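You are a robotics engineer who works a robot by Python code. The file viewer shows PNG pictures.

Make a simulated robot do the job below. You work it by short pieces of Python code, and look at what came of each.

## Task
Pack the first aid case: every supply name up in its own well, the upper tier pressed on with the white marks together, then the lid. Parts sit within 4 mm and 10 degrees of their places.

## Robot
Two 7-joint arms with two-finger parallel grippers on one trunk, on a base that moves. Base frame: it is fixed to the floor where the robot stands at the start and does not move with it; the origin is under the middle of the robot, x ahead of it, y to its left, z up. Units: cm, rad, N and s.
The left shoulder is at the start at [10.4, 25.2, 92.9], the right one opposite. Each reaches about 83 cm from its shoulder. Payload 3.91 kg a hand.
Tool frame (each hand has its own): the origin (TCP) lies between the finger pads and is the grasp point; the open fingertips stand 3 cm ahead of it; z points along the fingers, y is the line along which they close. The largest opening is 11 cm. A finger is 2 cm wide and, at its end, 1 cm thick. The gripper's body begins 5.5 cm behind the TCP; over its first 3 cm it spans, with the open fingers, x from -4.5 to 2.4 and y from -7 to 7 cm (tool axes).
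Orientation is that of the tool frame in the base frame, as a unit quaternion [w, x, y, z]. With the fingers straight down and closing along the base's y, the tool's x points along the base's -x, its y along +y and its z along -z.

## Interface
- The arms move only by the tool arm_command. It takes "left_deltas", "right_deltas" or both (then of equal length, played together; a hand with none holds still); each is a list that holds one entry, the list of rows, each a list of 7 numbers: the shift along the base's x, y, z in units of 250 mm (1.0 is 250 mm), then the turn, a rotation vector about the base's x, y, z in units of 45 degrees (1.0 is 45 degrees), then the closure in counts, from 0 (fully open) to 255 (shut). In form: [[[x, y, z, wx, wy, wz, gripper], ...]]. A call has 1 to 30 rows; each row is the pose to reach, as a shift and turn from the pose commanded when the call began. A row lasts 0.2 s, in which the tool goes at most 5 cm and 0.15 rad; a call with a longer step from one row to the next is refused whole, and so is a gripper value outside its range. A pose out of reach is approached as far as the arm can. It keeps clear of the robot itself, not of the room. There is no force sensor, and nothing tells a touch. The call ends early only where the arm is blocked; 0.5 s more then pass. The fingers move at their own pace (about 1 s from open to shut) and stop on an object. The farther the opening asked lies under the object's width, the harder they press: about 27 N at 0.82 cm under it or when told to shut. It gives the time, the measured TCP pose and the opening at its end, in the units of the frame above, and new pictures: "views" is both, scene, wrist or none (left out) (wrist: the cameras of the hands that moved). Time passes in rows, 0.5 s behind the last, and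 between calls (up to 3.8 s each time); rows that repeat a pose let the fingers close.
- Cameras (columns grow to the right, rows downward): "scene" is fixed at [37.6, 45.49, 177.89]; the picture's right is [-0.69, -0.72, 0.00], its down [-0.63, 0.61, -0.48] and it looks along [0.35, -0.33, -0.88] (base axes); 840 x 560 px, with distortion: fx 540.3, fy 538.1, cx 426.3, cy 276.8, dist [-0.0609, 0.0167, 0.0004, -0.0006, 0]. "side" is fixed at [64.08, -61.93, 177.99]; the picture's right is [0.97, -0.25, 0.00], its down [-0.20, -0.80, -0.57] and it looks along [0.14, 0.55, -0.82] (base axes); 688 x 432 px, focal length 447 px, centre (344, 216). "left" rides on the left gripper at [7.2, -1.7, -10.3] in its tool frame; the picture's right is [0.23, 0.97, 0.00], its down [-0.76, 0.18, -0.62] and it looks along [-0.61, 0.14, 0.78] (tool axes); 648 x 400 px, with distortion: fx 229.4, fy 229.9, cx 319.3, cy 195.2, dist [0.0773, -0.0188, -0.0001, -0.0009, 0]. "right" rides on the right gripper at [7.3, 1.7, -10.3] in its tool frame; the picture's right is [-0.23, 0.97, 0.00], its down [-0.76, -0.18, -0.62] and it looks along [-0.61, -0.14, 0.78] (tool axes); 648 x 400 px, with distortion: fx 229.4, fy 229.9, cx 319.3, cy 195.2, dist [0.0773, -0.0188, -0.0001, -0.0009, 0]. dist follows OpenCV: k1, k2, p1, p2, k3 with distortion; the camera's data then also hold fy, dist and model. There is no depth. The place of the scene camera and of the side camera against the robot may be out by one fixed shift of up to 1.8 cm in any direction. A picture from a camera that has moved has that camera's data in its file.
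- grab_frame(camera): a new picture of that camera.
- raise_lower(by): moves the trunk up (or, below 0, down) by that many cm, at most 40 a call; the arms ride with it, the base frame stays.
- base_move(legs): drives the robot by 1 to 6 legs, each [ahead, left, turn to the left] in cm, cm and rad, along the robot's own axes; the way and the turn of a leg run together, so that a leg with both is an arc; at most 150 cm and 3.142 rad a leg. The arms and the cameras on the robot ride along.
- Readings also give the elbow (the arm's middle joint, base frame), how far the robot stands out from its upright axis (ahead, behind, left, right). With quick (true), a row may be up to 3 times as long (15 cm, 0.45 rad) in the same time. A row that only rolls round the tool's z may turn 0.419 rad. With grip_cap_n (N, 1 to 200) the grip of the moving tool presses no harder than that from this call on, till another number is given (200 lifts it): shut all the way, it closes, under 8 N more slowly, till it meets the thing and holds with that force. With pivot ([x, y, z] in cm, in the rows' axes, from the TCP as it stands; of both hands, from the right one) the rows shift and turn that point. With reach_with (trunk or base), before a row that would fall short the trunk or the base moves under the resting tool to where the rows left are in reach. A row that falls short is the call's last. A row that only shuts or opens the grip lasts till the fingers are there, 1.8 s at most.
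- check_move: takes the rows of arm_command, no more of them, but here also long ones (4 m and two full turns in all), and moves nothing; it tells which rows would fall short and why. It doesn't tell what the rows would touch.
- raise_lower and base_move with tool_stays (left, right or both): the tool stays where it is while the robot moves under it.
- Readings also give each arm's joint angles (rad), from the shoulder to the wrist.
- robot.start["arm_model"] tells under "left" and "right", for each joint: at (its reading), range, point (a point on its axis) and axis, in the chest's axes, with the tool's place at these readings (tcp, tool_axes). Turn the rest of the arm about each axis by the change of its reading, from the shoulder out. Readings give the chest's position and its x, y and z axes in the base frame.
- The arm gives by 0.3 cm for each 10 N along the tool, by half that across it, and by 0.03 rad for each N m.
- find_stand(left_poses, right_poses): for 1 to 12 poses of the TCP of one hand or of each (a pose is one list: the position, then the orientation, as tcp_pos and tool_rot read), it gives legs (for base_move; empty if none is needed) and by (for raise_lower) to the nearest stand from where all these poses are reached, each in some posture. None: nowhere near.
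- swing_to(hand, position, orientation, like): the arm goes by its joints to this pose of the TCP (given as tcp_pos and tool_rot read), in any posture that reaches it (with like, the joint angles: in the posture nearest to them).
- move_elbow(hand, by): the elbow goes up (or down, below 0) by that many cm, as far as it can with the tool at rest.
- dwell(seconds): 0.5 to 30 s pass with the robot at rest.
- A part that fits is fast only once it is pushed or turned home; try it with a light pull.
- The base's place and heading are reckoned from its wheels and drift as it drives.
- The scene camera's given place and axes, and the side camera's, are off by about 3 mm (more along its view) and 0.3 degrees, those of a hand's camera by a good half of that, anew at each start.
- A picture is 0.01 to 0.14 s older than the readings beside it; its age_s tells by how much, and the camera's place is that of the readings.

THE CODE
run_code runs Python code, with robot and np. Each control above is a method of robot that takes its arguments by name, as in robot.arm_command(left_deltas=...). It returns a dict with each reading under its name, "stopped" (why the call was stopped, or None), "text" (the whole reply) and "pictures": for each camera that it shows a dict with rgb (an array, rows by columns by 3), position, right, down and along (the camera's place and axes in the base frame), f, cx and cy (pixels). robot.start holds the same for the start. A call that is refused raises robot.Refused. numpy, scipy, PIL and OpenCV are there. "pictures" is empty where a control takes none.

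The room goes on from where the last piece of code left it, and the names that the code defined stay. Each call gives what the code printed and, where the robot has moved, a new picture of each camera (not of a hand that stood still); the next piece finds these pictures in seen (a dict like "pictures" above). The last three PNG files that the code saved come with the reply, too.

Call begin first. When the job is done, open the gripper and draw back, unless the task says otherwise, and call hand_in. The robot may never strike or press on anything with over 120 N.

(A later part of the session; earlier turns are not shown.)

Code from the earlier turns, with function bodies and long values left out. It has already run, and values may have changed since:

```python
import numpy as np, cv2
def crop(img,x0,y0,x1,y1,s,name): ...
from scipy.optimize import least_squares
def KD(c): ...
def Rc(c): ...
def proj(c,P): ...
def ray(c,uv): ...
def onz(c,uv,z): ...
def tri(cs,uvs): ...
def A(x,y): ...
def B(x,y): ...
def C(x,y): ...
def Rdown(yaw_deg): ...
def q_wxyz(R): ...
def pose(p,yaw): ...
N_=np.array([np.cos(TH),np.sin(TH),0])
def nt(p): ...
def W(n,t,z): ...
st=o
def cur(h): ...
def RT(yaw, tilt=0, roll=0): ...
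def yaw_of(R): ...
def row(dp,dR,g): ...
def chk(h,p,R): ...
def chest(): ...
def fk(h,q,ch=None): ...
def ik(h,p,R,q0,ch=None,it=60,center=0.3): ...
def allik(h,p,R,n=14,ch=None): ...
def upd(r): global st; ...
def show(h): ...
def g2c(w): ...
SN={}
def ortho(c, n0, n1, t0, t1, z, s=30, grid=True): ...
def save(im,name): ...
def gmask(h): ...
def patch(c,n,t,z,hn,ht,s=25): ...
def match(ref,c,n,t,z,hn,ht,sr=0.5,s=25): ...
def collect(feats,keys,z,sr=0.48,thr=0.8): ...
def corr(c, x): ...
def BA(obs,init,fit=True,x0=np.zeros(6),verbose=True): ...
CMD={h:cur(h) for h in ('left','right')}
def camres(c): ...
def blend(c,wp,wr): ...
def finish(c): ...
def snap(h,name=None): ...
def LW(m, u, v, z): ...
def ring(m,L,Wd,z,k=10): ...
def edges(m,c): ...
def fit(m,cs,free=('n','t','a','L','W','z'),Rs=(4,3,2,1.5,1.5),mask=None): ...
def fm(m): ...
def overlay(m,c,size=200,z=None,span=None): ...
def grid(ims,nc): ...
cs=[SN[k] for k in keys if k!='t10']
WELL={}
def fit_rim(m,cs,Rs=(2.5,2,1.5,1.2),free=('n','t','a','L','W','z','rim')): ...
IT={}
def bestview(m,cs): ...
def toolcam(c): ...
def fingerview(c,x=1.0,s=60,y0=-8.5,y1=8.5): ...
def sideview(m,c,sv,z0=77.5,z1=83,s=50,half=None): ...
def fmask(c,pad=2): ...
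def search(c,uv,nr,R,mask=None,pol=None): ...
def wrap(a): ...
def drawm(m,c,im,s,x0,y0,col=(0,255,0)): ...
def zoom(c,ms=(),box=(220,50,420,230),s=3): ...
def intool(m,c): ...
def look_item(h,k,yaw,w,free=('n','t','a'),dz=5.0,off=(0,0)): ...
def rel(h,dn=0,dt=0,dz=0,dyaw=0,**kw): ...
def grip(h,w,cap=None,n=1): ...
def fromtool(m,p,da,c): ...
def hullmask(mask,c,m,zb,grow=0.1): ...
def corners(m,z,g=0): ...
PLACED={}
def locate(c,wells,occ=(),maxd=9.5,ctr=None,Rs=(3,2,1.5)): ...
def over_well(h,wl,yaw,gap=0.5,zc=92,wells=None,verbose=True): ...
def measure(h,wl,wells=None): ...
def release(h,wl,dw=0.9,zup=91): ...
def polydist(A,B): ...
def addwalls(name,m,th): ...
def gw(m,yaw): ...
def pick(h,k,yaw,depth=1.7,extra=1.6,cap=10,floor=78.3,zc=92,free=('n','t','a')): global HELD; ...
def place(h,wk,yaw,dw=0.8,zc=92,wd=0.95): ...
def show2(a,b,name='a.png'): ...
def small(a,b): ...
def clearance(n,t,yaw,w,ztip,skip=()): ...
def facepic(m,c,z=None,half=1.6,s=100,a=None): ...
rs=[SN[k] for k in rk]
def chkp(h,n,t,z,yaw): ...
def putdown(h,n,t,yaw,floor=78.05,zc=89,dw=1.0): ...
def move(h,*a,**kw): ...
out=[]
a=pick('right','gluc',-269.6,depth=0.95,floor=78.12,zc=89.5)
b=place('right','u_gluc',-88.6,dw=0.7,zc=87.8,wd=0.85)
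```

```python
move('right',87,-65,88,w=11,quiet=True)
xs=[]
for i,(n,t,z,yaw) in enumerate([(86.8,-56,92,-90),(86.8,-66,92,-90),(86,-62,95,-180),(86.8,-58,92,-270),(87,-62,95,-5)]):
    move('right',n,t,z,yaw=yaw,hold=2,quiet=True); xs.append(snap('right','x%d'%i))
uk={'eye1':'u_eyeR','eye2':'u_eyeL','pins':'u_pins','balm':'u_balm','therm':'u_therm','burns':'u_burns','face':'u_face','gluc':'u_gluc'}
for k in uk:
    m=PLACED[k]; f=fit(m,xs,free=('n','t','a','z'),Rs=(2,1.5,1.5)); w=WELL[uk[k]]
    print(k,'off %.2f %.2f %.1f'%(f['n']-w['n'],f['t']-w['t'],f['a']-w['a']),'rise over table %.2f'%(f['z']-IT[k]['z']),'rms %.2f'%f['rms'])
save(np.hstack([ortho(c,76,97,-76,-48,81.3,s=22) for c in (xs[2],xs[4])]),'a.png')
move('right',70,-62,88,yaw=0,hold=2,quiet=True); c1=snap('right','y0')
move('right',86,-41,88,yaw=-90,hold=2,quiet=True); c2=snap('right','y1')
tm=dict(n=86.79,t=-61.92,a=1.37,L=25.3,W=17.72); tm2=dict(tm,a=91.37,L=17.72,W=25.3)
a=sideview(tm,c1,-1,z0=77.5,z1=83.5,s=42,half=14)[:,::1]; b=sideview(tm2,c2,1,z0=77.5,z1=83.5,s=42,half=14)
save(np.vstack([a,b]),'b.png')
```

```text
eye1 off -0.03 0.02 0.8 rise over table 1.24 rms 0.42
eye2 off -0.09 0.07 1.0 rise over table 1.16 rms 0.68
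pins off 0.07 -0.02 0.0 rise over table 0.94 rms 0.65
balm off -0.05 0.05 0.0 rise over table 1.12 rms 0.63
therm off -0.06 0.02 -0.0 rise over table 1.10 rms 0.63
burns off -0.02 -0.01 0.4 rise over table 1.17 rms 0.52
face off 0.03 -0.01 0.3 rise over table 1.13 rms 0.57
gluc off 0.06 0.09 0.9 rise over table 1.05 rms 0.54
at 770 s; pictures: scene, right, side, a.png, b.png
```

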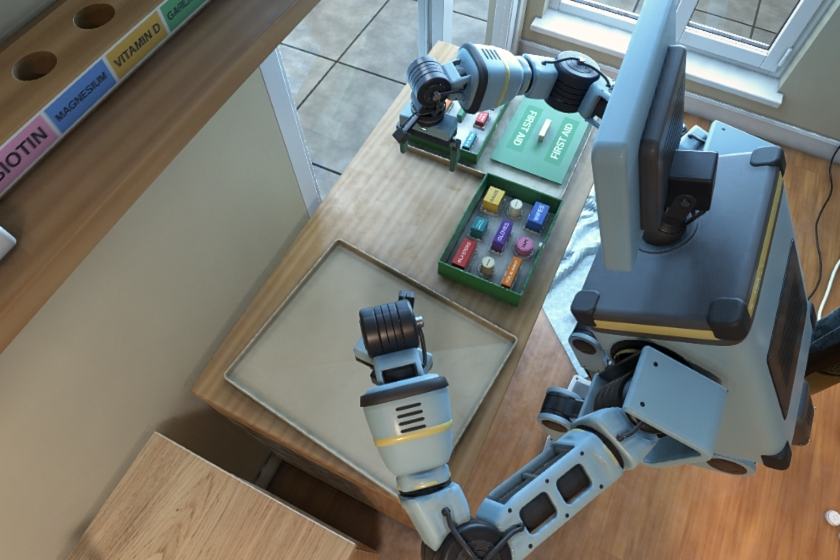

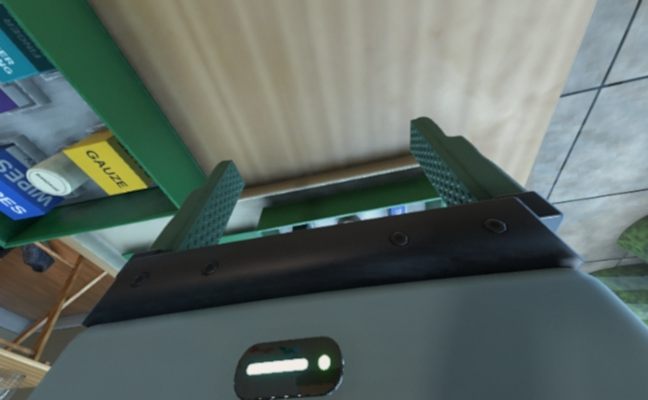

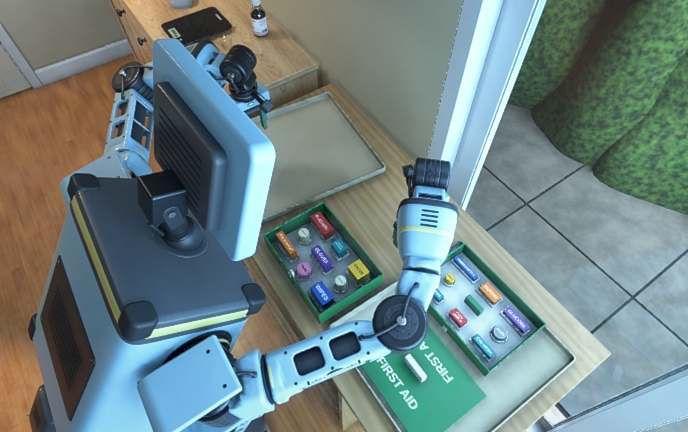

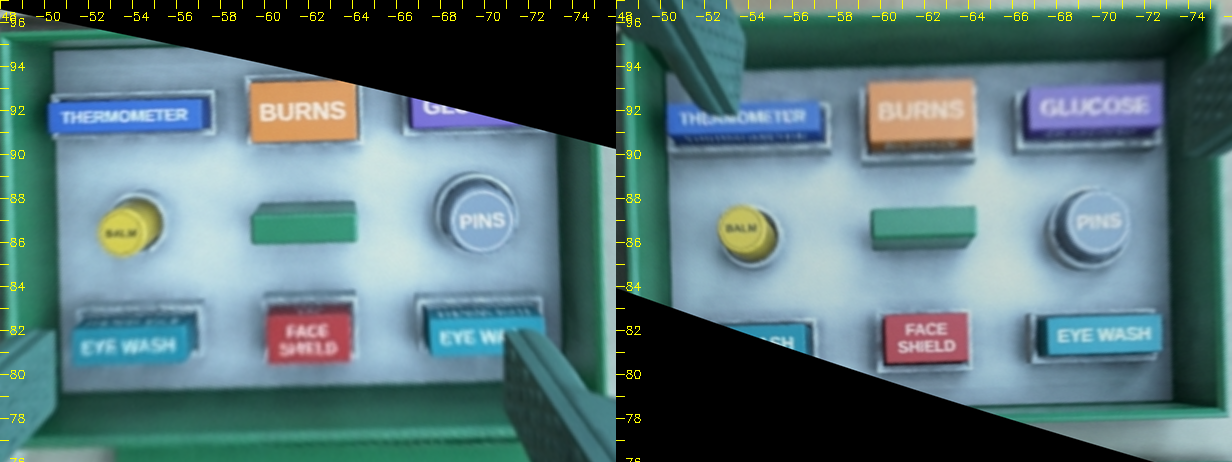

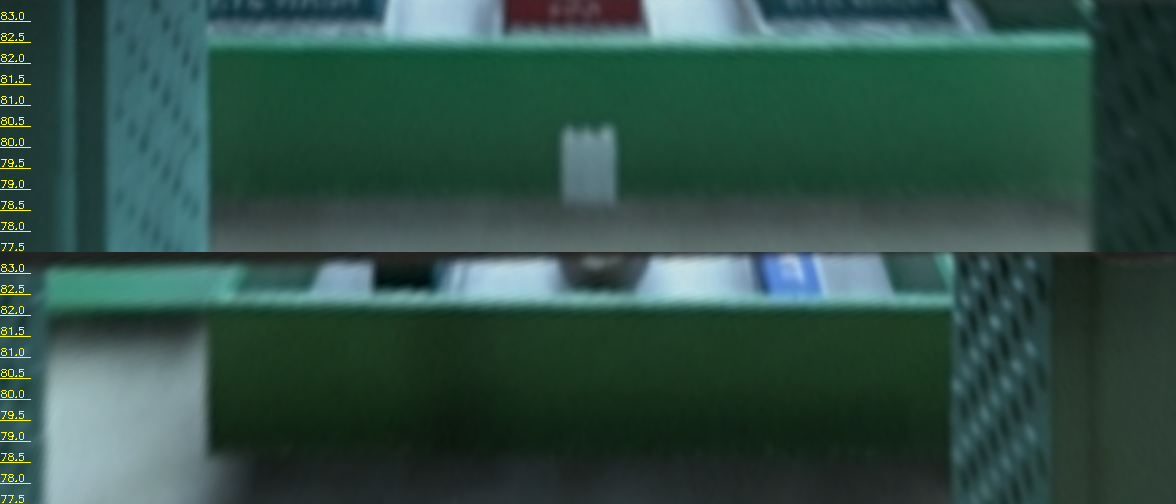

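```python
def fit_box_rim(m,cs,Rs=(3,2,1.5,1.2),free=('n','t','a','L','W','z','rim'),k=24,masks=None):
    m=dict(m); ctr=W(m['n'],m['t'],m['z'])
    def E(m):
        a,b=ring(m,m['L'],m['W'],m['z'],k); a2,b2=ring(m,m['L']-2*m['rim'],m['W']-2*m['rim'],m['z'],k); return np.r_[a,a2],np.r_[b,b2]
    for R in Rs:
        data=[]
        for j,c in enumerate(cs):
            a,b=E(m); q=(a-c['position'])@Rc(c).T; vis=(q[:,2]>2)&(np.hypot(q[:,0],q[:,1])<1.3*q[:,2])
            kk=len(a)//2; n3=np.cross(b-a,[0,0,1.]); n3/=np.linalg.norm(n3,axis=1,keepdims=True); n3*=np.sign(((a-ctr)*n3).sum(1))[:,None]
            f=((c['position']-a)*n3).sum(1); use=np.r_[f[:kk]<-0.5,f[kk:]>0.5]&vis
            if use.sum()==0: continue
            uv=proj(c,a[use]); d=proj(c,b[use])-uv; d/=np.linalg.norm(d,axis=1,keepdims=True); nr=np.c_[-d[:,1],d[:,0]]
            off,w=search(c,uv,nr,R,None if masks is None else masks[j]); data.append((c,uv+off[:,None]*nr,nr,w,use))
        v0=np.array([m[f] for f in free],float)
        def res(v):
            for f,x in zip(free,v): m[f]=x
            a=E(m)[0]
            return np.r_[np.concatenate([((proj(c,a[use])-tg)*nr).sum(1)*w for c,tg,nr,w,use in data]),(v-v0)*0.5]
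        s=least_squares(res,v0,loss='cauchy',f_scale=0.5); r=res(s.x)
    wt=sum((d[3]>0).sum() for d in data); m['rms']=float(np.sqrt((r**2).sum()/max(wt,1))); m['cnt']=int(wt)
    return m
move('right',78,-40,93,quiet=True)
zs_=[]
for i,(n,t,z,yaw) in enumerate([(64.2,-32,94,-90),(64.2,-25,92,-90),(64.2,-38,92,-90),(65,-32,95,-180),(64.2,-30,94,-240),(67,-32,95,-5)]):
    try:
        move('right',n,t,z,yaw=yaw,hold=2); zs_.append(snap('right','z%d'%i))
    except RuntimeError as e: print(i,e)
CR=fit_box_rim(dict(s='b',n=64.15,t=-31.95,a=.42,L=25.3,W=17.72,z=83.5,rim=.4),zs_); print('case R',fm(CR))
CL=fit_box_rim(dict(s='b',n=64.15,t=-31.95,a=.42,L=25.3,W=17.72,z=83.5,rim=.4),cs+[SN['d%d'%i] for i in (1,2,3,4)]); print('case L',fm(CL))
TR=fit_box_rim(dict(s='b',n=86.79,t=-61.92,a=1.37,L=25.3,W=17.72,z=82.4,rim=.4),rs+xs); print('tier R',fm(TR))
d=[]
for k in ('gloves','tape','tria','foil','plast','gauze','band1','wipes','band2'):
    l=fit(PLACED[k],[SN['d%d'%i] for i in (1,2,3,4)],free=('n','t','a','z'),Rs=(2,1.5,1.5)); f=fit(l,zs_,free=('n','t','a','z'),Rs=(2,1.5,1.5)); d.append([f[x]-l[x] for x in 'ntz'])
print('right minus left',np.median(d,0),np.std(d,0))
```

```text
right cmd [ 64.2 -32.   94. ] yaw -90.0 res [-0.08 -0.03  0.07] [ 0.23 -0.12  0.09] w 11.0 q [2.51, 0.386, -1.403, 1.92, -1.218, 1.728, -0.005]
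right cmd [ 64.2 -25.   92. ] yaw -90.0 res [-0.06 -0.05 -0.12] [ 0.03  0.16 -0.07] w 11.0 q [2.484, 0.18, -1.438, 1.784, -1.272, 1.686, 0.051]
right cmd [ 64.2 -38.   92. ] yaw -90.0 res [-0.03 -0.03  0.01] [0.09 0.07 0.09] w 11.0 q [2.464, 0.569, -1.407, 2.044, -1.246, 1.733, -0.07]
right cmd [ 65. -32.  95.] yaw -180.0 res [-0.09  0.04  0.11] [-0.05  0.36  0.11] w 11.0 q [2.676, 0.387, -1.569, 1.873, -1.11, 1.611, 1.475]
right cmd [ 64.2 -30.   94. ] yaw -240.0 res [ 0.16 -0.    0.05] [ 0.16  0.01 -0.05] w 11.0 q [2.71, 0.335, -1.621, 1.874, -1.096, 1.539, 2.552]
right cmd [ 67. -32.  95.] yaw -5.0 res [0.02 0.04 0.11] [ 0.11 -0.02 -0.34] w 11.0 q [2.517, 0.358, -1.381, 1.799, -1.232, 1.782, -1.564]
case R n=64.11 t=-31.95 a=0.36 L=24.95 W=17.27 z=84.03 rim=0.19 rms=0.32 cnt=267.00
case L n=64.09 t=-31.98 a=0.38 L=25.26 W=17.71 z=83.48 rim=0.18 rms=0.35 cnt=857.00
tier R n=86.70 t=-61.88 a=1.36 L=25.60 W=17.85 z=82.54 rim=0.40 rms=0.38 cnt=888.00
right minus left [-0.    0.07  0.28] [0.01 0.02 0.06]
at 791 s; pictures: scene, right, side
```

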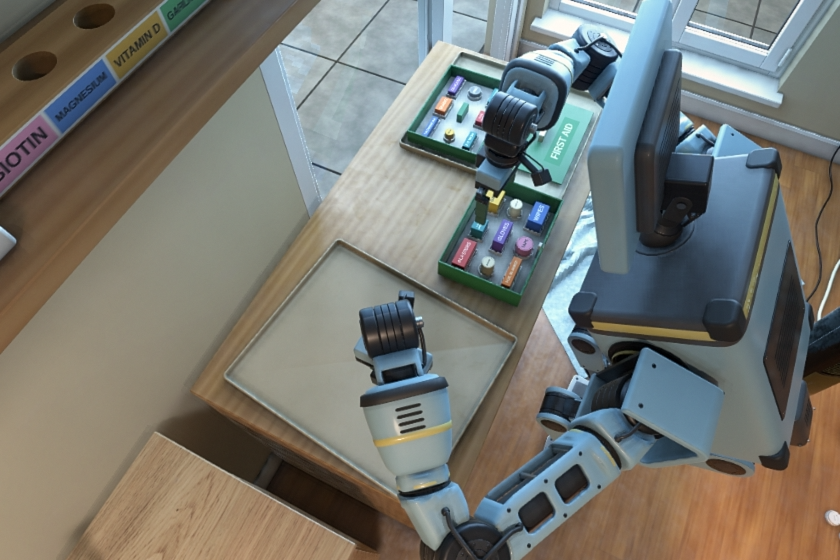

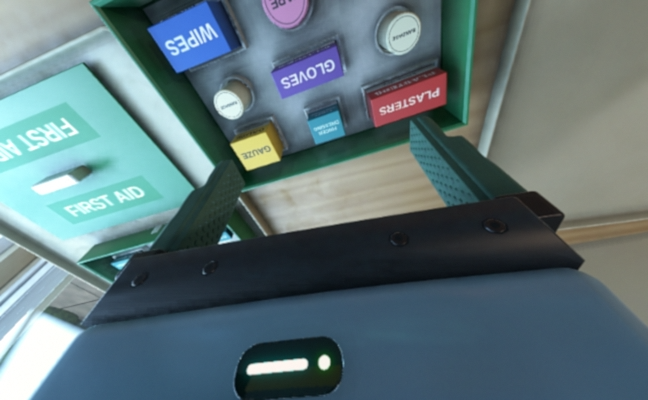

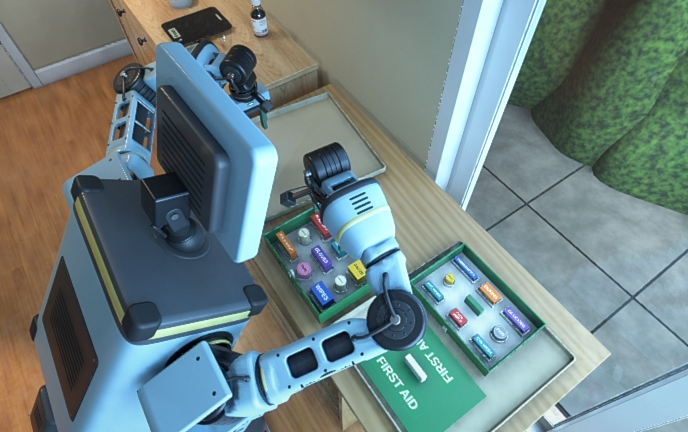

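```python
move('right',86.79,-61.92,90,yaw=-88.63,w=3.0,quiet=True)
q0=st['left_joint angles']
for yaw,tilt in [(270,30),(270,45),(250,45),(240,45),(225,45)]:
    qq=np.array(q0); qq[6]=2.5
    q,e,m,el=ik('left',W(66,-11,87),RT(yaw,tilt),qq); print(yaw,tilt,q,round(e,2),round(m,2),nt(el))
```

```text
jaws at 5.42 wait
  jaws at 3.9 wait
270 30 [ 2.25  1.04 -1.39  2.19 -1.23  1.25  2.74] 0.0 0.27 [[51.77 25.35 98.07]]
270 45 [ 2.12  1.16 -1.34  2.2  -1.1   1.03  2.54] 0.0 0.31 [[48.51 27.48 96.03]]
250 45 [ 2.11  1.05 -1.32  2.03 -0.92  1.26  2.17] 0.0 0.48 [[51.62 25.45 95.48]]
240 45 [ 2.13  0.98 -1.35  1.95 -0.86  1.37  2.01] 0.0 0.56 [[53.31 24.15 95.64]]
225 45 [ 2.19  0.89 -1.42  1.84 -0.79  1.53  1.79] 0.0 0.48 [[55.77 21.92 96.58]]
at 797 s; pictures: scene, right, side
```

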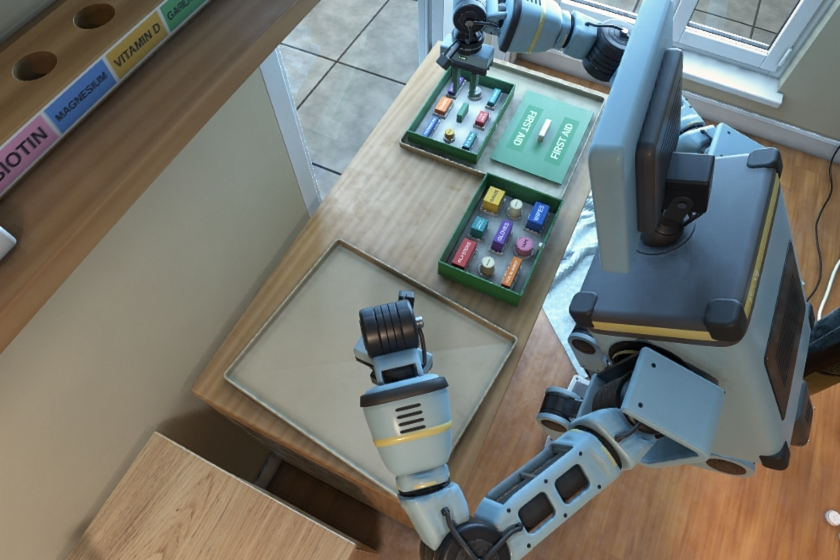

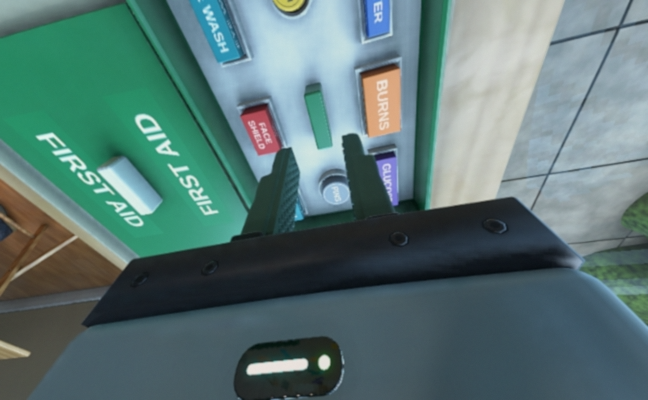

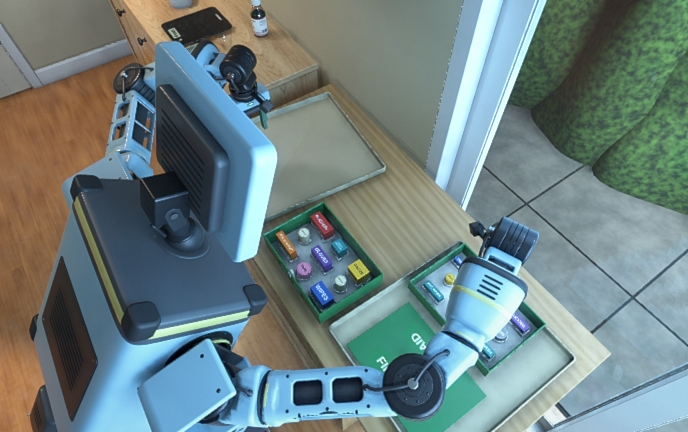

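```python
move('left',66,-3,93,yaw=240,w=11,quiet=True)
move('left',65.8,-10.5,91,yaw=270,tilt=45,quiet=True)
move('left',65.8,-10.5,87.5,hold=2); cl0=snap('left','side0'); print(nt(cl0['position']))
HND=fit(dict(s='b',n=86.79,t=-61.92,a=1.37,L=4.5,W=1.25,z=82.0,side=1.5),rs+xs,Rs=(3,2,1.5)); print('handle',fm(HND))
move('right',z=86.2,hold=2,quiet=True); c=snap('right'); m=fit(HND,[c],free=('n','t','a'),Rs=(3,2,1.5)); print(fm(m),intool(m,c))
move('right',z=82.85,v=1.0,hold=2); c=snap('right'); m=fit(HND,[c],free=('n','t','a'),Rs=(3,2,1.5)); print(fm(m),intool(m,c))
save(zoom(c,[m]),'a.png')
```

```text
left cmd [ 65.8 -10.5  87.5] yaw 270.0 res [-0.02 -0.07  0.08] [0.01 0.01 0.13] w 10.99 q [2.231, 1.182, -1.456, 2.206, -1.061, 1.0, 2.51]
[[64.02  1.94 89.46]]
handle n=86.79 t=-61.87 a=1.10 L=4.60 W=1.31 z=81.89 rms=0.67 cnt=833.00
n=86.79 t=-61.88 a=1.61 L=4.60 W=1.31 z=81.89 rms=0.61 cnt=45.00 (array([-0.12, -0.07,  4.3 ]), np.float64(90.17207953488321))
right cmd [ 86.81 -61.9   82.85] yaw -88.6 res [ 0.05  0.1  -0.08] [-0.2   0.28  0.03] w 3.02 q [2.311, 0.709, -1.587, 1.155, -1.527, 1.642, -1.168]
n=86.80 t=-61.82 a=1.21 L=4.60 W=1.31 z=81.89 rms=0.65 cnt=45.00 (array([ 0.01, -0.04,  0.91]), np.float64(89.76845437998486))
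at 808 s; pictures: scene, right, left, side, a.png
```

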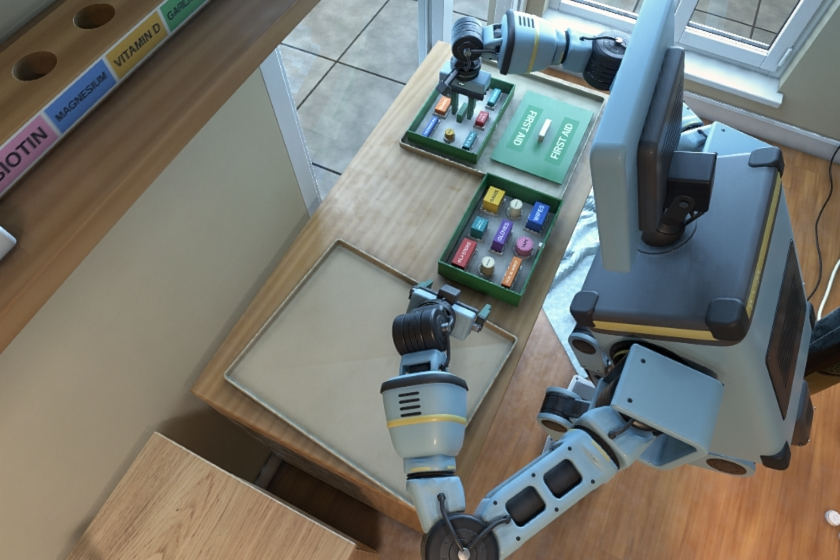

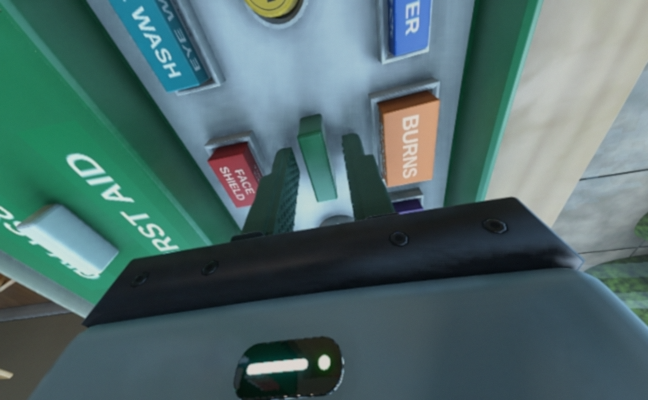

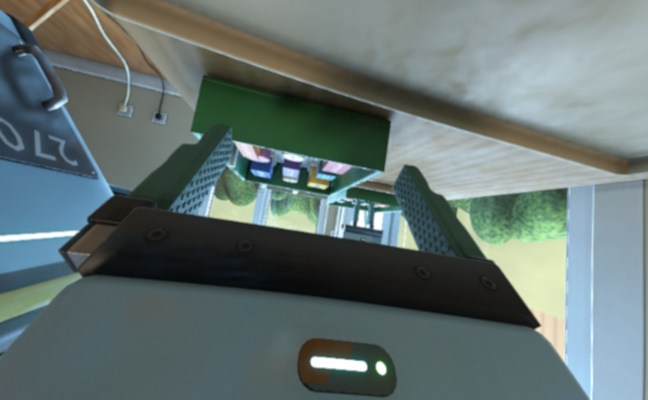

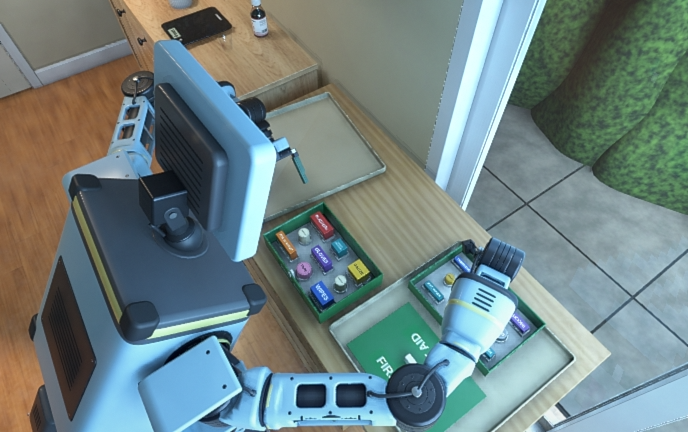

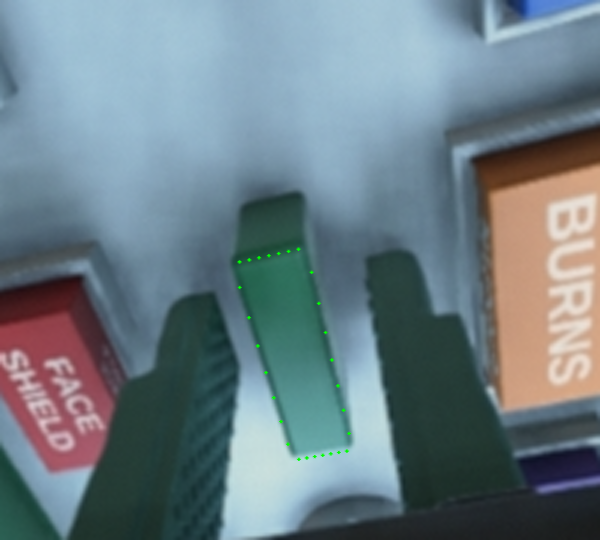

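```python
move('left',65.8,-10.0,87.5,tilt=57,hold=1,quiet=True)
cg0=snap('right')
print(grip('right',0,cap=10,n=2)); print(grip('right',0,cap=200,n=3))
cg1=snap('right')
move('right',z=nt(CMD['right'][0])[0][2]+1.2,v=0.4,hold=3,alpha=0); cg2=snap('right')
def flow(ca,cb,pts,r=12):
    out=[]
    A_=cv2.resize(ca['rgb'],None,fx=4,fy=4,interpolation=cv2.INTER_CUBIC).astype(np.float32); B_=cv2.resize(cb['rgb'],None,fx=4,fy=4,interpolation=cv2.INTER_CUBIC).astype(np.float32)
    for x,y in pts:
        t=A_[4*(y-r):4*(y+r),4*(x-r):4*(x+r)]; s=B_[4*(y-r-8):4*(y+r+8),4*(x-r-8):4*(x+r+8)]
        m=cv2.matchTemplate(s,t,cv2.TM_CCOEFF_NORMED); j,i=np.unravel_index(m.argmax(),m.shape); out.append((i/4-8,j/4-8))
    return out
FP=[(165,55),(235,180),(408,135),(408,40),(270,22)]
print(flow(cg0,cg1,FP),flow(cg1,cg2,FP))
```

```text
1.4
1.34
right cmd [ 86.82 -61.89  84.04] yaw -88.6 res [ 0.03  0.02 -0.01] [-0.13  0.19  0.03] w 1.33 q [2.328, 0.705, -1.58, 1.15, -1.522, 1.663, -1.168]
[(np.float64(0.75), np.float64(-0.5)), (np.float64(0.75), np.float64(-0.25)), (np.float64(1.25), np.float64(-0.5)), (np.float64(1.5), np.float64(-1.0)), (np.float64(1.0), np.float64(-0.75))] [(np.float64(0.0), np.float64(0.0)), (np.float64(0.0), np.float64(0.0)), (np.float64(0.0), np.float64(0.0)), (np.float64(0.0), np.float64(0.0)), (np.float64(0.0), np.float64(0.0))]
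at 813 s; pictures: scene, right, left, side
```

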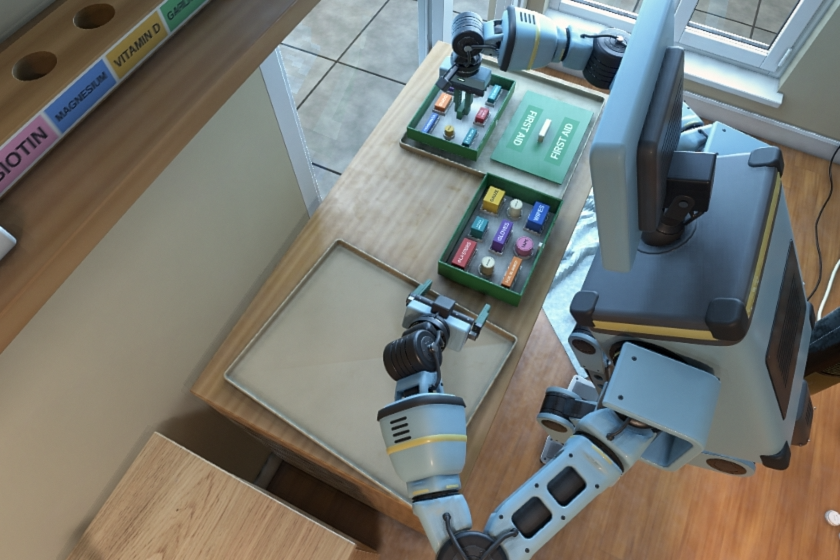

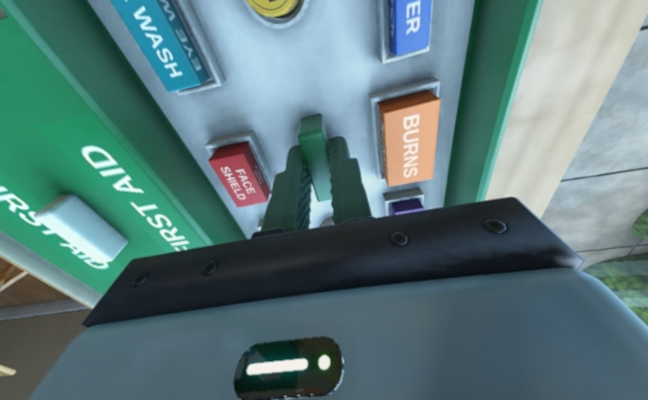

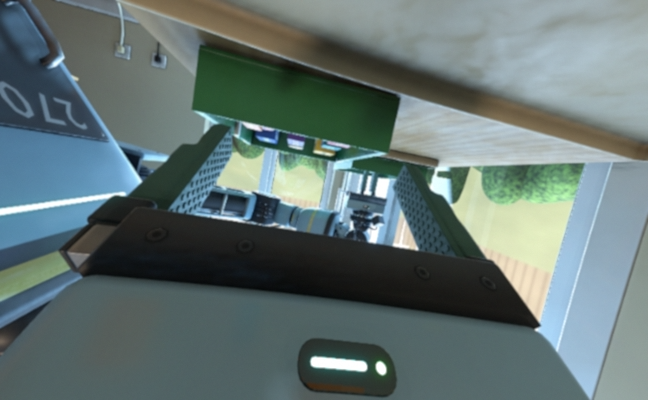

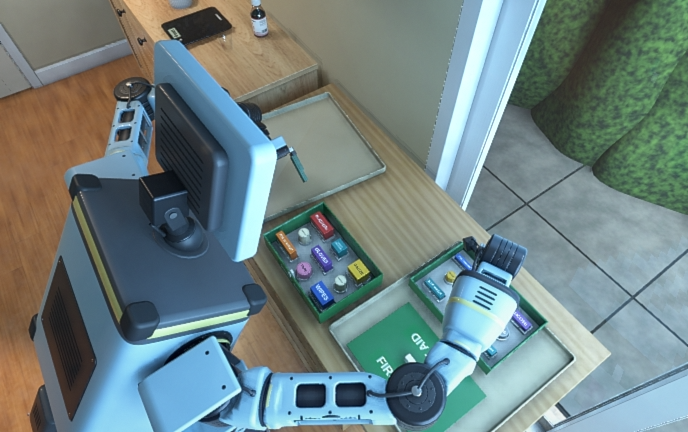

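```python
move('right',z=90.8,v=1.0,hold=1,quiet=True)
move('right',64.15,-31.96,90.8,yaw=-89.62,v=1.5,hold=3); cg3=snap('right'); print(flow(cg1,cg3,FP))
move('right',z=89.2,v=0.5,hold=3); cg3=snap('right')
def faceview(c,half=11,z0=81,z1=91,s=55,off=0.0,lines=()):
    # left face of the case, seen from the left: picture's right is the near side
    m=dict(n=64.10,t=-31.98,a=90.38,L=17.72,W=25.3+2*off)
    us=half-np.arange(int(2*half*s))/s; zs=z1-np.arange(int((z1-z0)*s))/s
    U,Z=np.meshgrid(us,zs); uv=proj(c,LW(m,U.ravel(),m['W']/2,Z.ravel())).reshape(*U.shape,2).astype(np.float32)
    im=cv2.remap(c['rgb'],uv[...,0],uv[...,1],cv2.INTER_CUBIC); im=np.clip(255*(im/255.)**0.7,0,255).astype(np.uint8)
    for z in np.arange(z0,z1,.5):
        y=int((z1-z)*s); cv2.line(im,(0,y),(30,y),(255,255,0),1); cv2.putText(im,'%.1f'%z,(0,y-2),0,.35,(255,255,0),1)
    for u in (-8.86,8.86):
        x=int((half-u)*s)
        for y in range(0,im.shape[0],20): cv2.line(im,(x,y),(x,y+3),(255,0,0),1)
    return im
cl1=snap('left'); save(faceview(cl1),'a.png')
```

```text
right cmd [ 64.15 -31.96  90.8 ] yaw -89.6 res [0.05 0.06 0.04] [0.12 0.23 0.12] w 1.33 q [2.508, 0.394, -1.477, 1.958, -1.246, 1.655, -0.007]
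[(np.float64(0.0), np.float64(0.0)), (np.float64(0.0), np.float64(0.0)), (np.float64(0.0), np.float64(0.0)), (np.float64(-0.25), np.float64(0.0)), (np.float64(0.0), np.float64(0.0))]
right cmd [ 64.16 -31.95  89.2 ] yaw -89.6 res [-0.04  0.11 -0.05] [0.12 0.23 0.12] w 1.33 q [2.482, 0.396, -1.496, 1.977, -1.279, 1.634, 0.003]
at 825 s; pictures: scene, right, side, a.png
```

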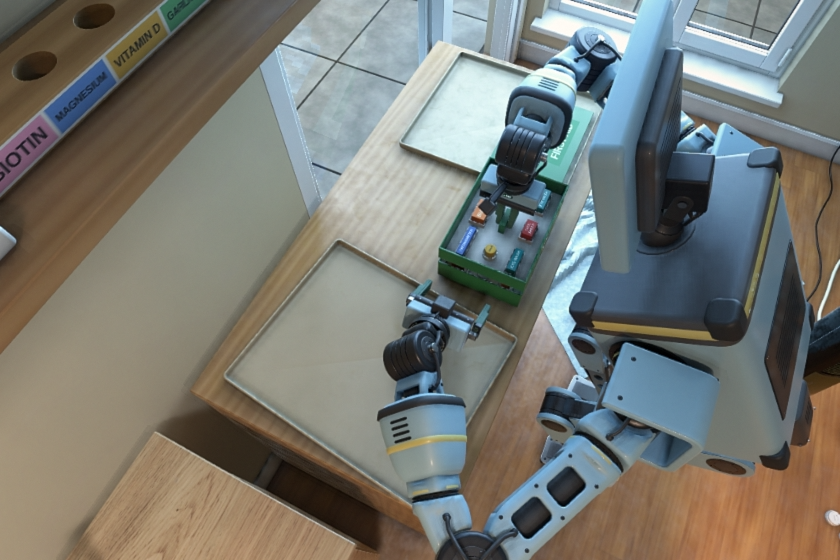

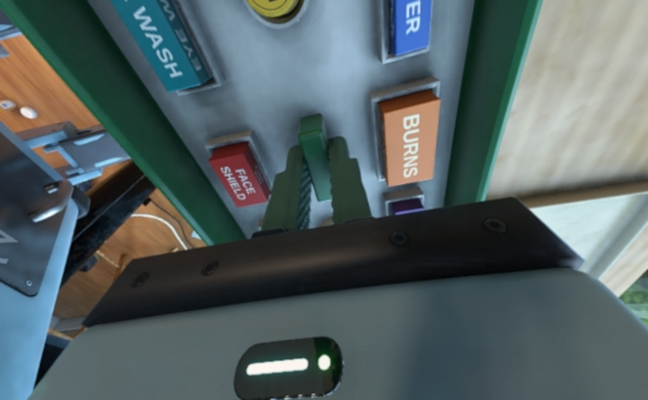

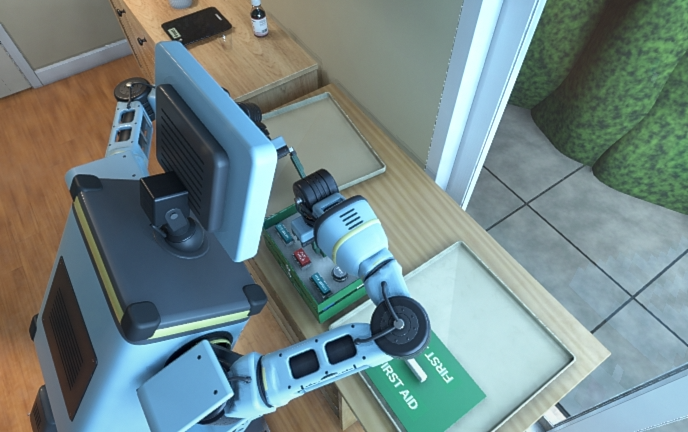

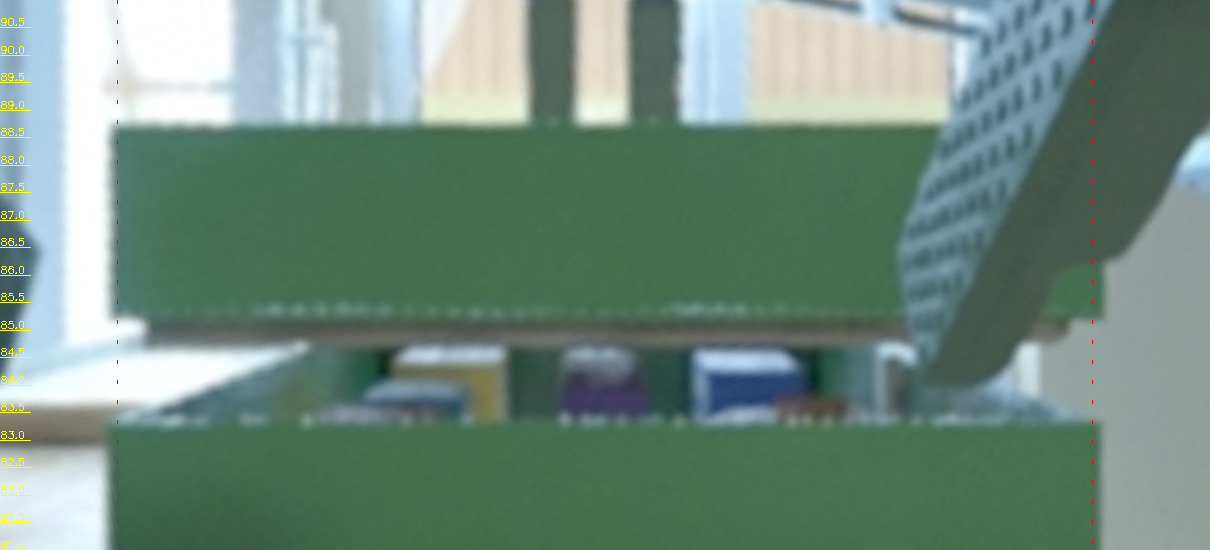

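```python
RX=N_*np.radians(-0.28)
_mv=move
def moveR(**kw):
    p0,R0=CMD['right']
    return move('right',alpha=0,tol=3,Rx=RX,check=False,**kw)
moveR(n=64.20,t=-31.98,z=87.95,v=0.3,hold=3); a=faceview(snap('left'),z0=82,z1=86)
moveR(z=87.6,v=0.15,hold=3); b=faceview(snap('left'),z0=82,z1=86); print(flow(cg1,snap('right'),FP))
save(np.vstack([a,b]),'a.png')
```

```text
right cmd [ 64.2  -31.98  87.95] yaw -89.6 res [0.02 0.06 0.  ] [-0.04  0.05  0.12] w 1.33 q [2.463, 0.394, -1.513, 1.988, -1.307, 1.623, 0.007]
right cmd [ 64.2  -31.98  87.6 ] yaw -89.6 res [-0.08 -0.05  0.02] [-0.04  0.05  0.12] w 1.33 q [2.457, 0.396, -1.517, 1.991, -1.314, 1.62, 0.01]
[(np.float64(-0.25), np.float64(0.0)), (np.float64(0.0), np.float64(0.0)), (np.float64(0.0), np.float64(-0.25)), (np.float64(-0.25), np.float64(0.0)), (np.float64(0.25), np.float64(0.0))]
at 828 s; pictures: scene, right, side, a.png
```

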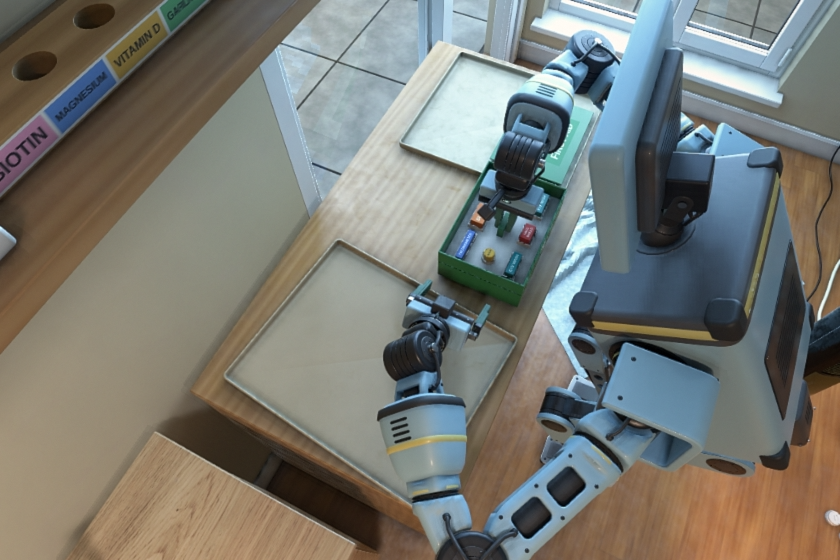

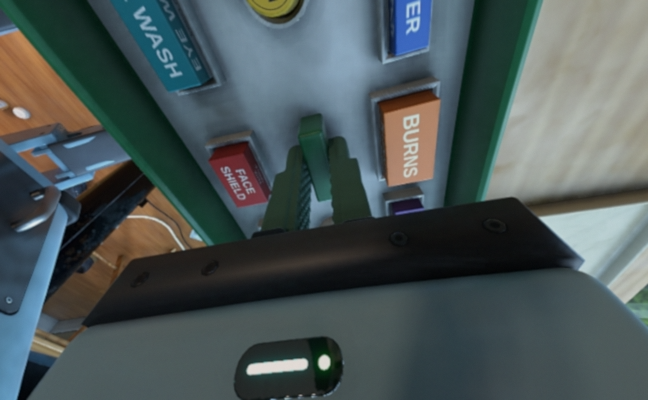

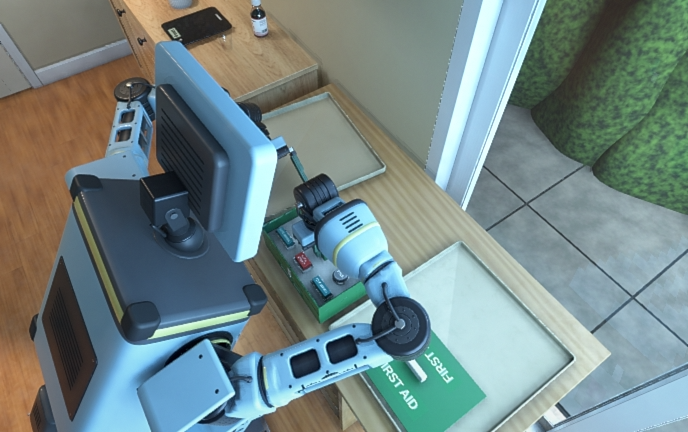

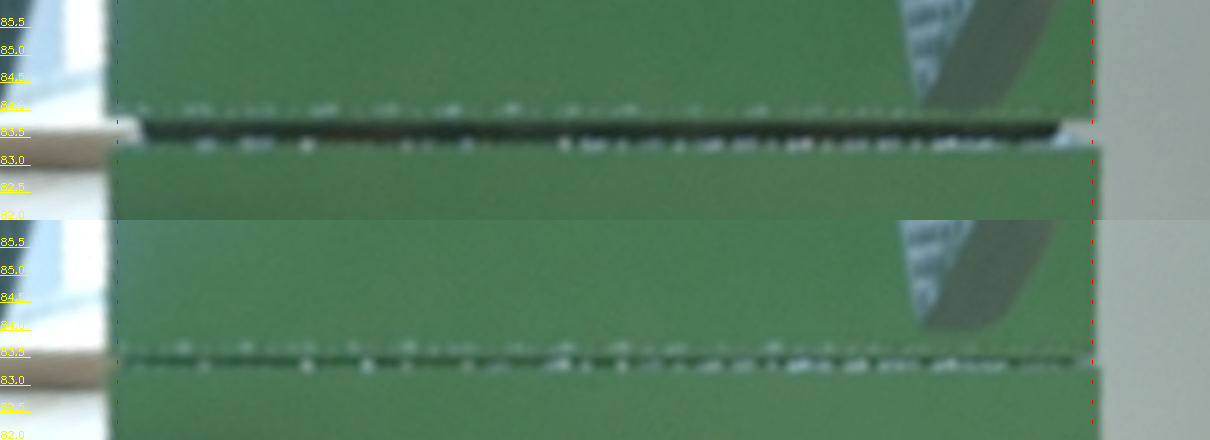

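```python
ims=[]
for z in (87.3,87.05,86.8,86.5):
    moveR(z=z,v=0.15,hold=3); c=snap('right'); print('   z blended %.2f'%c['bp'][2],np.array(flow(cg1,c,FP)).ravel())
    ims.append(faceview(snap('left'),z0=82.6,z1=84.2))
save(np.vstack(ims),'a.png')
```

```text
right cmd [ 64.2  -31.98  87.3 ] yaw -89.6 res [0.04 0.03 0.14] [0.21 0.09 0.03] w 1.33 q [2.459, 0.398, -1.529, 1.995, -1.316, 1.606, 0.009]
   z blended 87.48 [-0.25  0.25  0.    0.25  0.   -0.25 -0.25  0.    0.    0.  ]
right cmd [ 64.2  -31.98  87.05] yaw -89.6 res [0.04 0.03 0.39] [0.21 0.09 0.03] w 1.33 q [2.457, 0.398, -1.529, 1.993, -1.316, 1.606, 0.007]
   z blended 87.48 [-0.25  0.25  0.    0.25  0.   -0.25 -0.25  0.    0.    0.  ]
right cmd [ 64.2  -31.98  86.8 ] yaw -89.6 res [0.04 0.03 0.63] [0.21 0.09 0.03] w 1.33 q [2.457, 0.398, -1.527, 1.993, -1.318, 1.606, 0.007]
   z blended 87.48 [-0.25  0.25  0.    0.25  0.   -0.25 -0.25  0.    0.    0.  ]
right cmd [ 64.2  -31.98  86.5 ] yaw -89.6 res [0.04 0.03 0.93] [ 0.19 -0.07  0.03] w 1.33 q [2.457, 0.398, -1.527, 1.993, -1.319, 1.607, 0.007]
   z blended 87.48 [-0.5   0.25  0.    0.25 -0.25 -0.25 -0.5   0.    0.    0.  ]
at 833 s; pictures: scene, side, a.png
```

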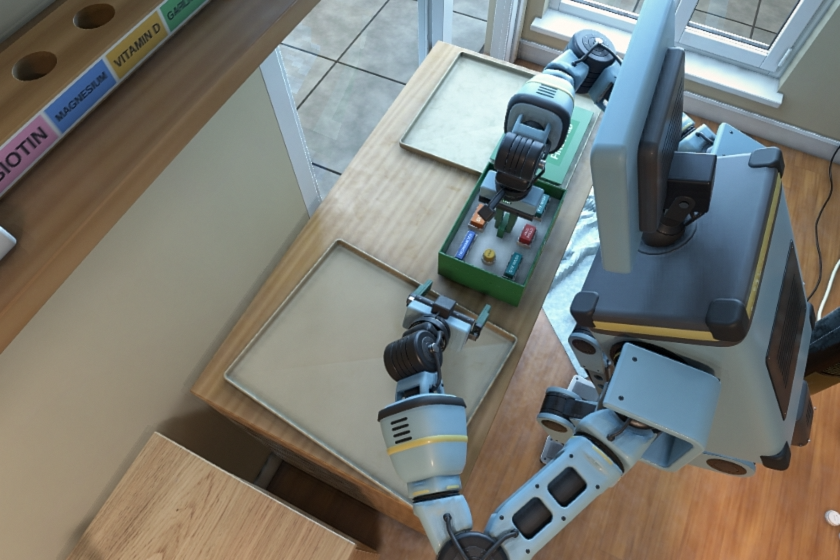

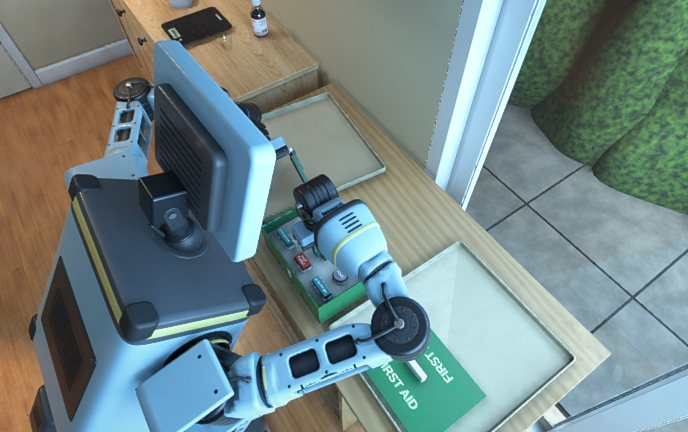

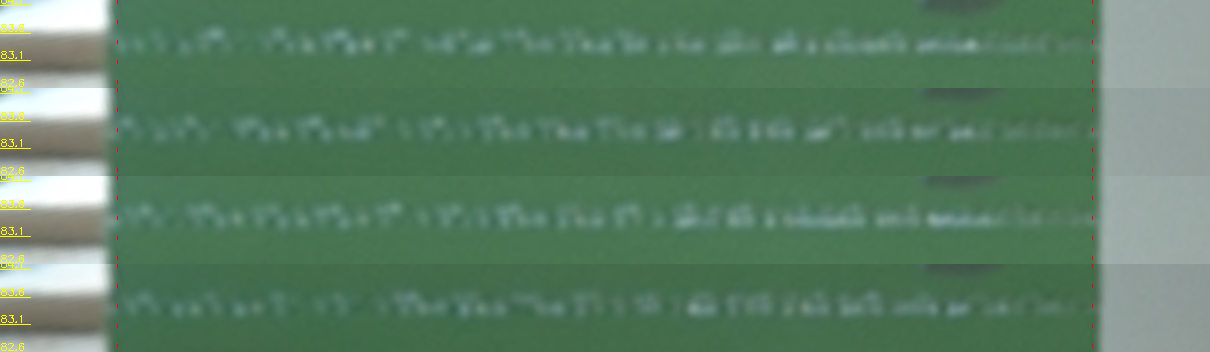

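```python
moveR(z=86.15,v=0.15,hold=4); c=snap('right'); print(np.array(flow(cg1,c,FP)).ravel())
moveR(z=87.45,v=0.2,hold=2); a=faceview(snap('left'),z0=77.5,z1=88,s=40)
moveR(z=87.85,v=0.1,hold=4); c=snap('right'); print(np.array(flow(cg1,c,FP)).ravel()); b=faceview(snap('left'),z0=77.5,z1=88,s=40)
save(np.vstack([a,b]),'a.png')
```

```text
right cmd [ 64.2  -31.98  86.15] yaw -89.6 res [0.03 0.03 1.28] [ 0.09 -0.13  0.12] w 1.33 q [2.456, 0.398, -1.527, 1.993, -1.321, 1.607, 0.007]
[-0.5   0.5   0.    0.5  -0.25 -0.25 -0.5   0.   -0.25  0.  ]
right cmd [ 64.2  -31.98  87.45] yaw -89.6 res [ 0.04  0.03 -0.02] [ 0.09 -0.13  0.12] w 1.33 q [2.456, 0.398, -1.525, 1.997, -1.319, 1.607, 0.01]
right cmd [ 64.2  -31.98  87.85] yaw -89.6 res [ 0.04  0.03 -0.42] [0.12 0.03 0.12] w 1.33 q [2.456, 0.398, -1.524, 1.997, -1.318, 1.609, 0.01]
[-0.25  0.25  0.    0.25  0.   -0.25 -0.25  0.    0.    0.  ]
at 839 s; pictures: scene, side, a.png
```

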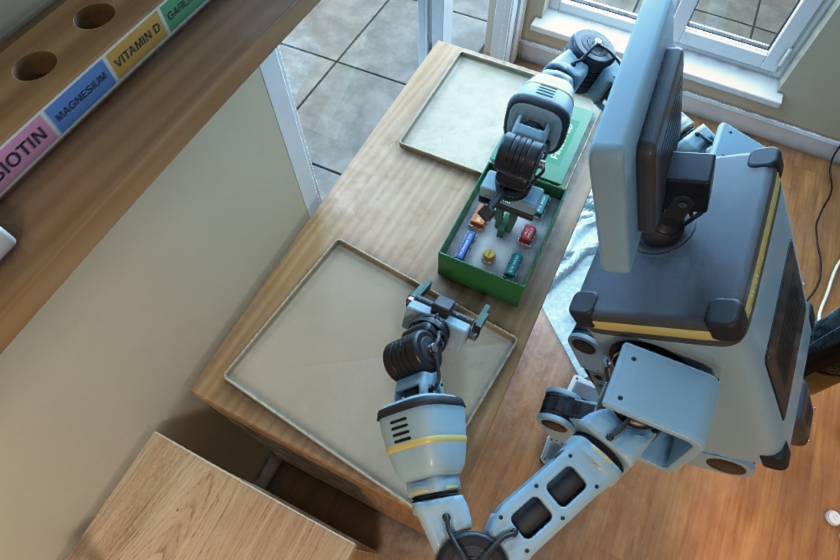

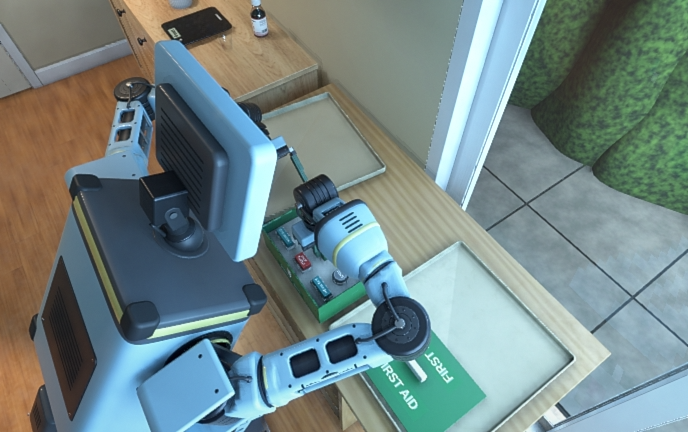

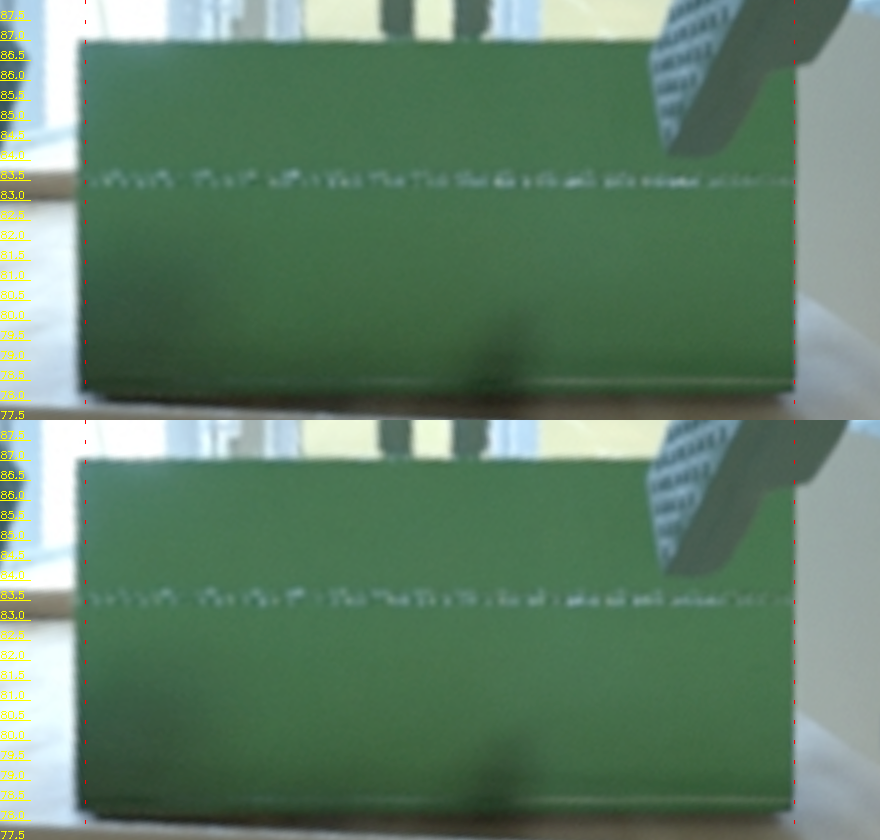

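```python
moveR(z=87.43,v=0.2,hold=2); print(grip('right',3.0,n=2))
move('right',z=90.5,v=0.8,hold=0,quiet=True,alpha=0); move('right',z=97,w=11,quiet=True)
ts=[]
for i,(n,t,z,yaw) in enumerate([(64.2,-32,98,-90),(65,-32,98,-180),(68,-32,98,-5)]):
    move('right',n,t,z,yaw=yaw,hold=2,quiet=True); ts.append(snap('right','tt%d'%i))
save(np.hstack([ortho(c,54,75,-46,-18,86,s=22) for c in ts[1:]]),'a.png')
move('right',68,-50,97,yaw=-60,quiet=True)
ls=[]
for i,(n,t,z,yaw) in enumerate([(66.6,-65,93,-90),(66.6,-58,91,-90),(66.6,-71,91,-90),(66.6,-65,93,-180),(66.6,-63,93,-260),(69,-65,93,-5)]):
    try:
        move('right',n,t,z,yaw=yaw,hold=2,quiet=True); ls.append(snap('right','l%d'%i))
    except RuntimeError as e: print(i,e)
save(np.hstack([ortho(c,55,79,-80,-50,79.4,s=20) for c in (ls[0],ls[-1])]),'b.png')
```

```text
right cmd [ 64.2  -31.98  87.43] yaw -89.6 res [0.04 0.03 0.  ] [0.12 0.03 0.12] w 1.33 q [2.454, 0.398, -1.524, 1.995, -1.318, 1.609, 0.009]
3.07
at 878 s; pictures: scene, right, side, a.png, b.png
```

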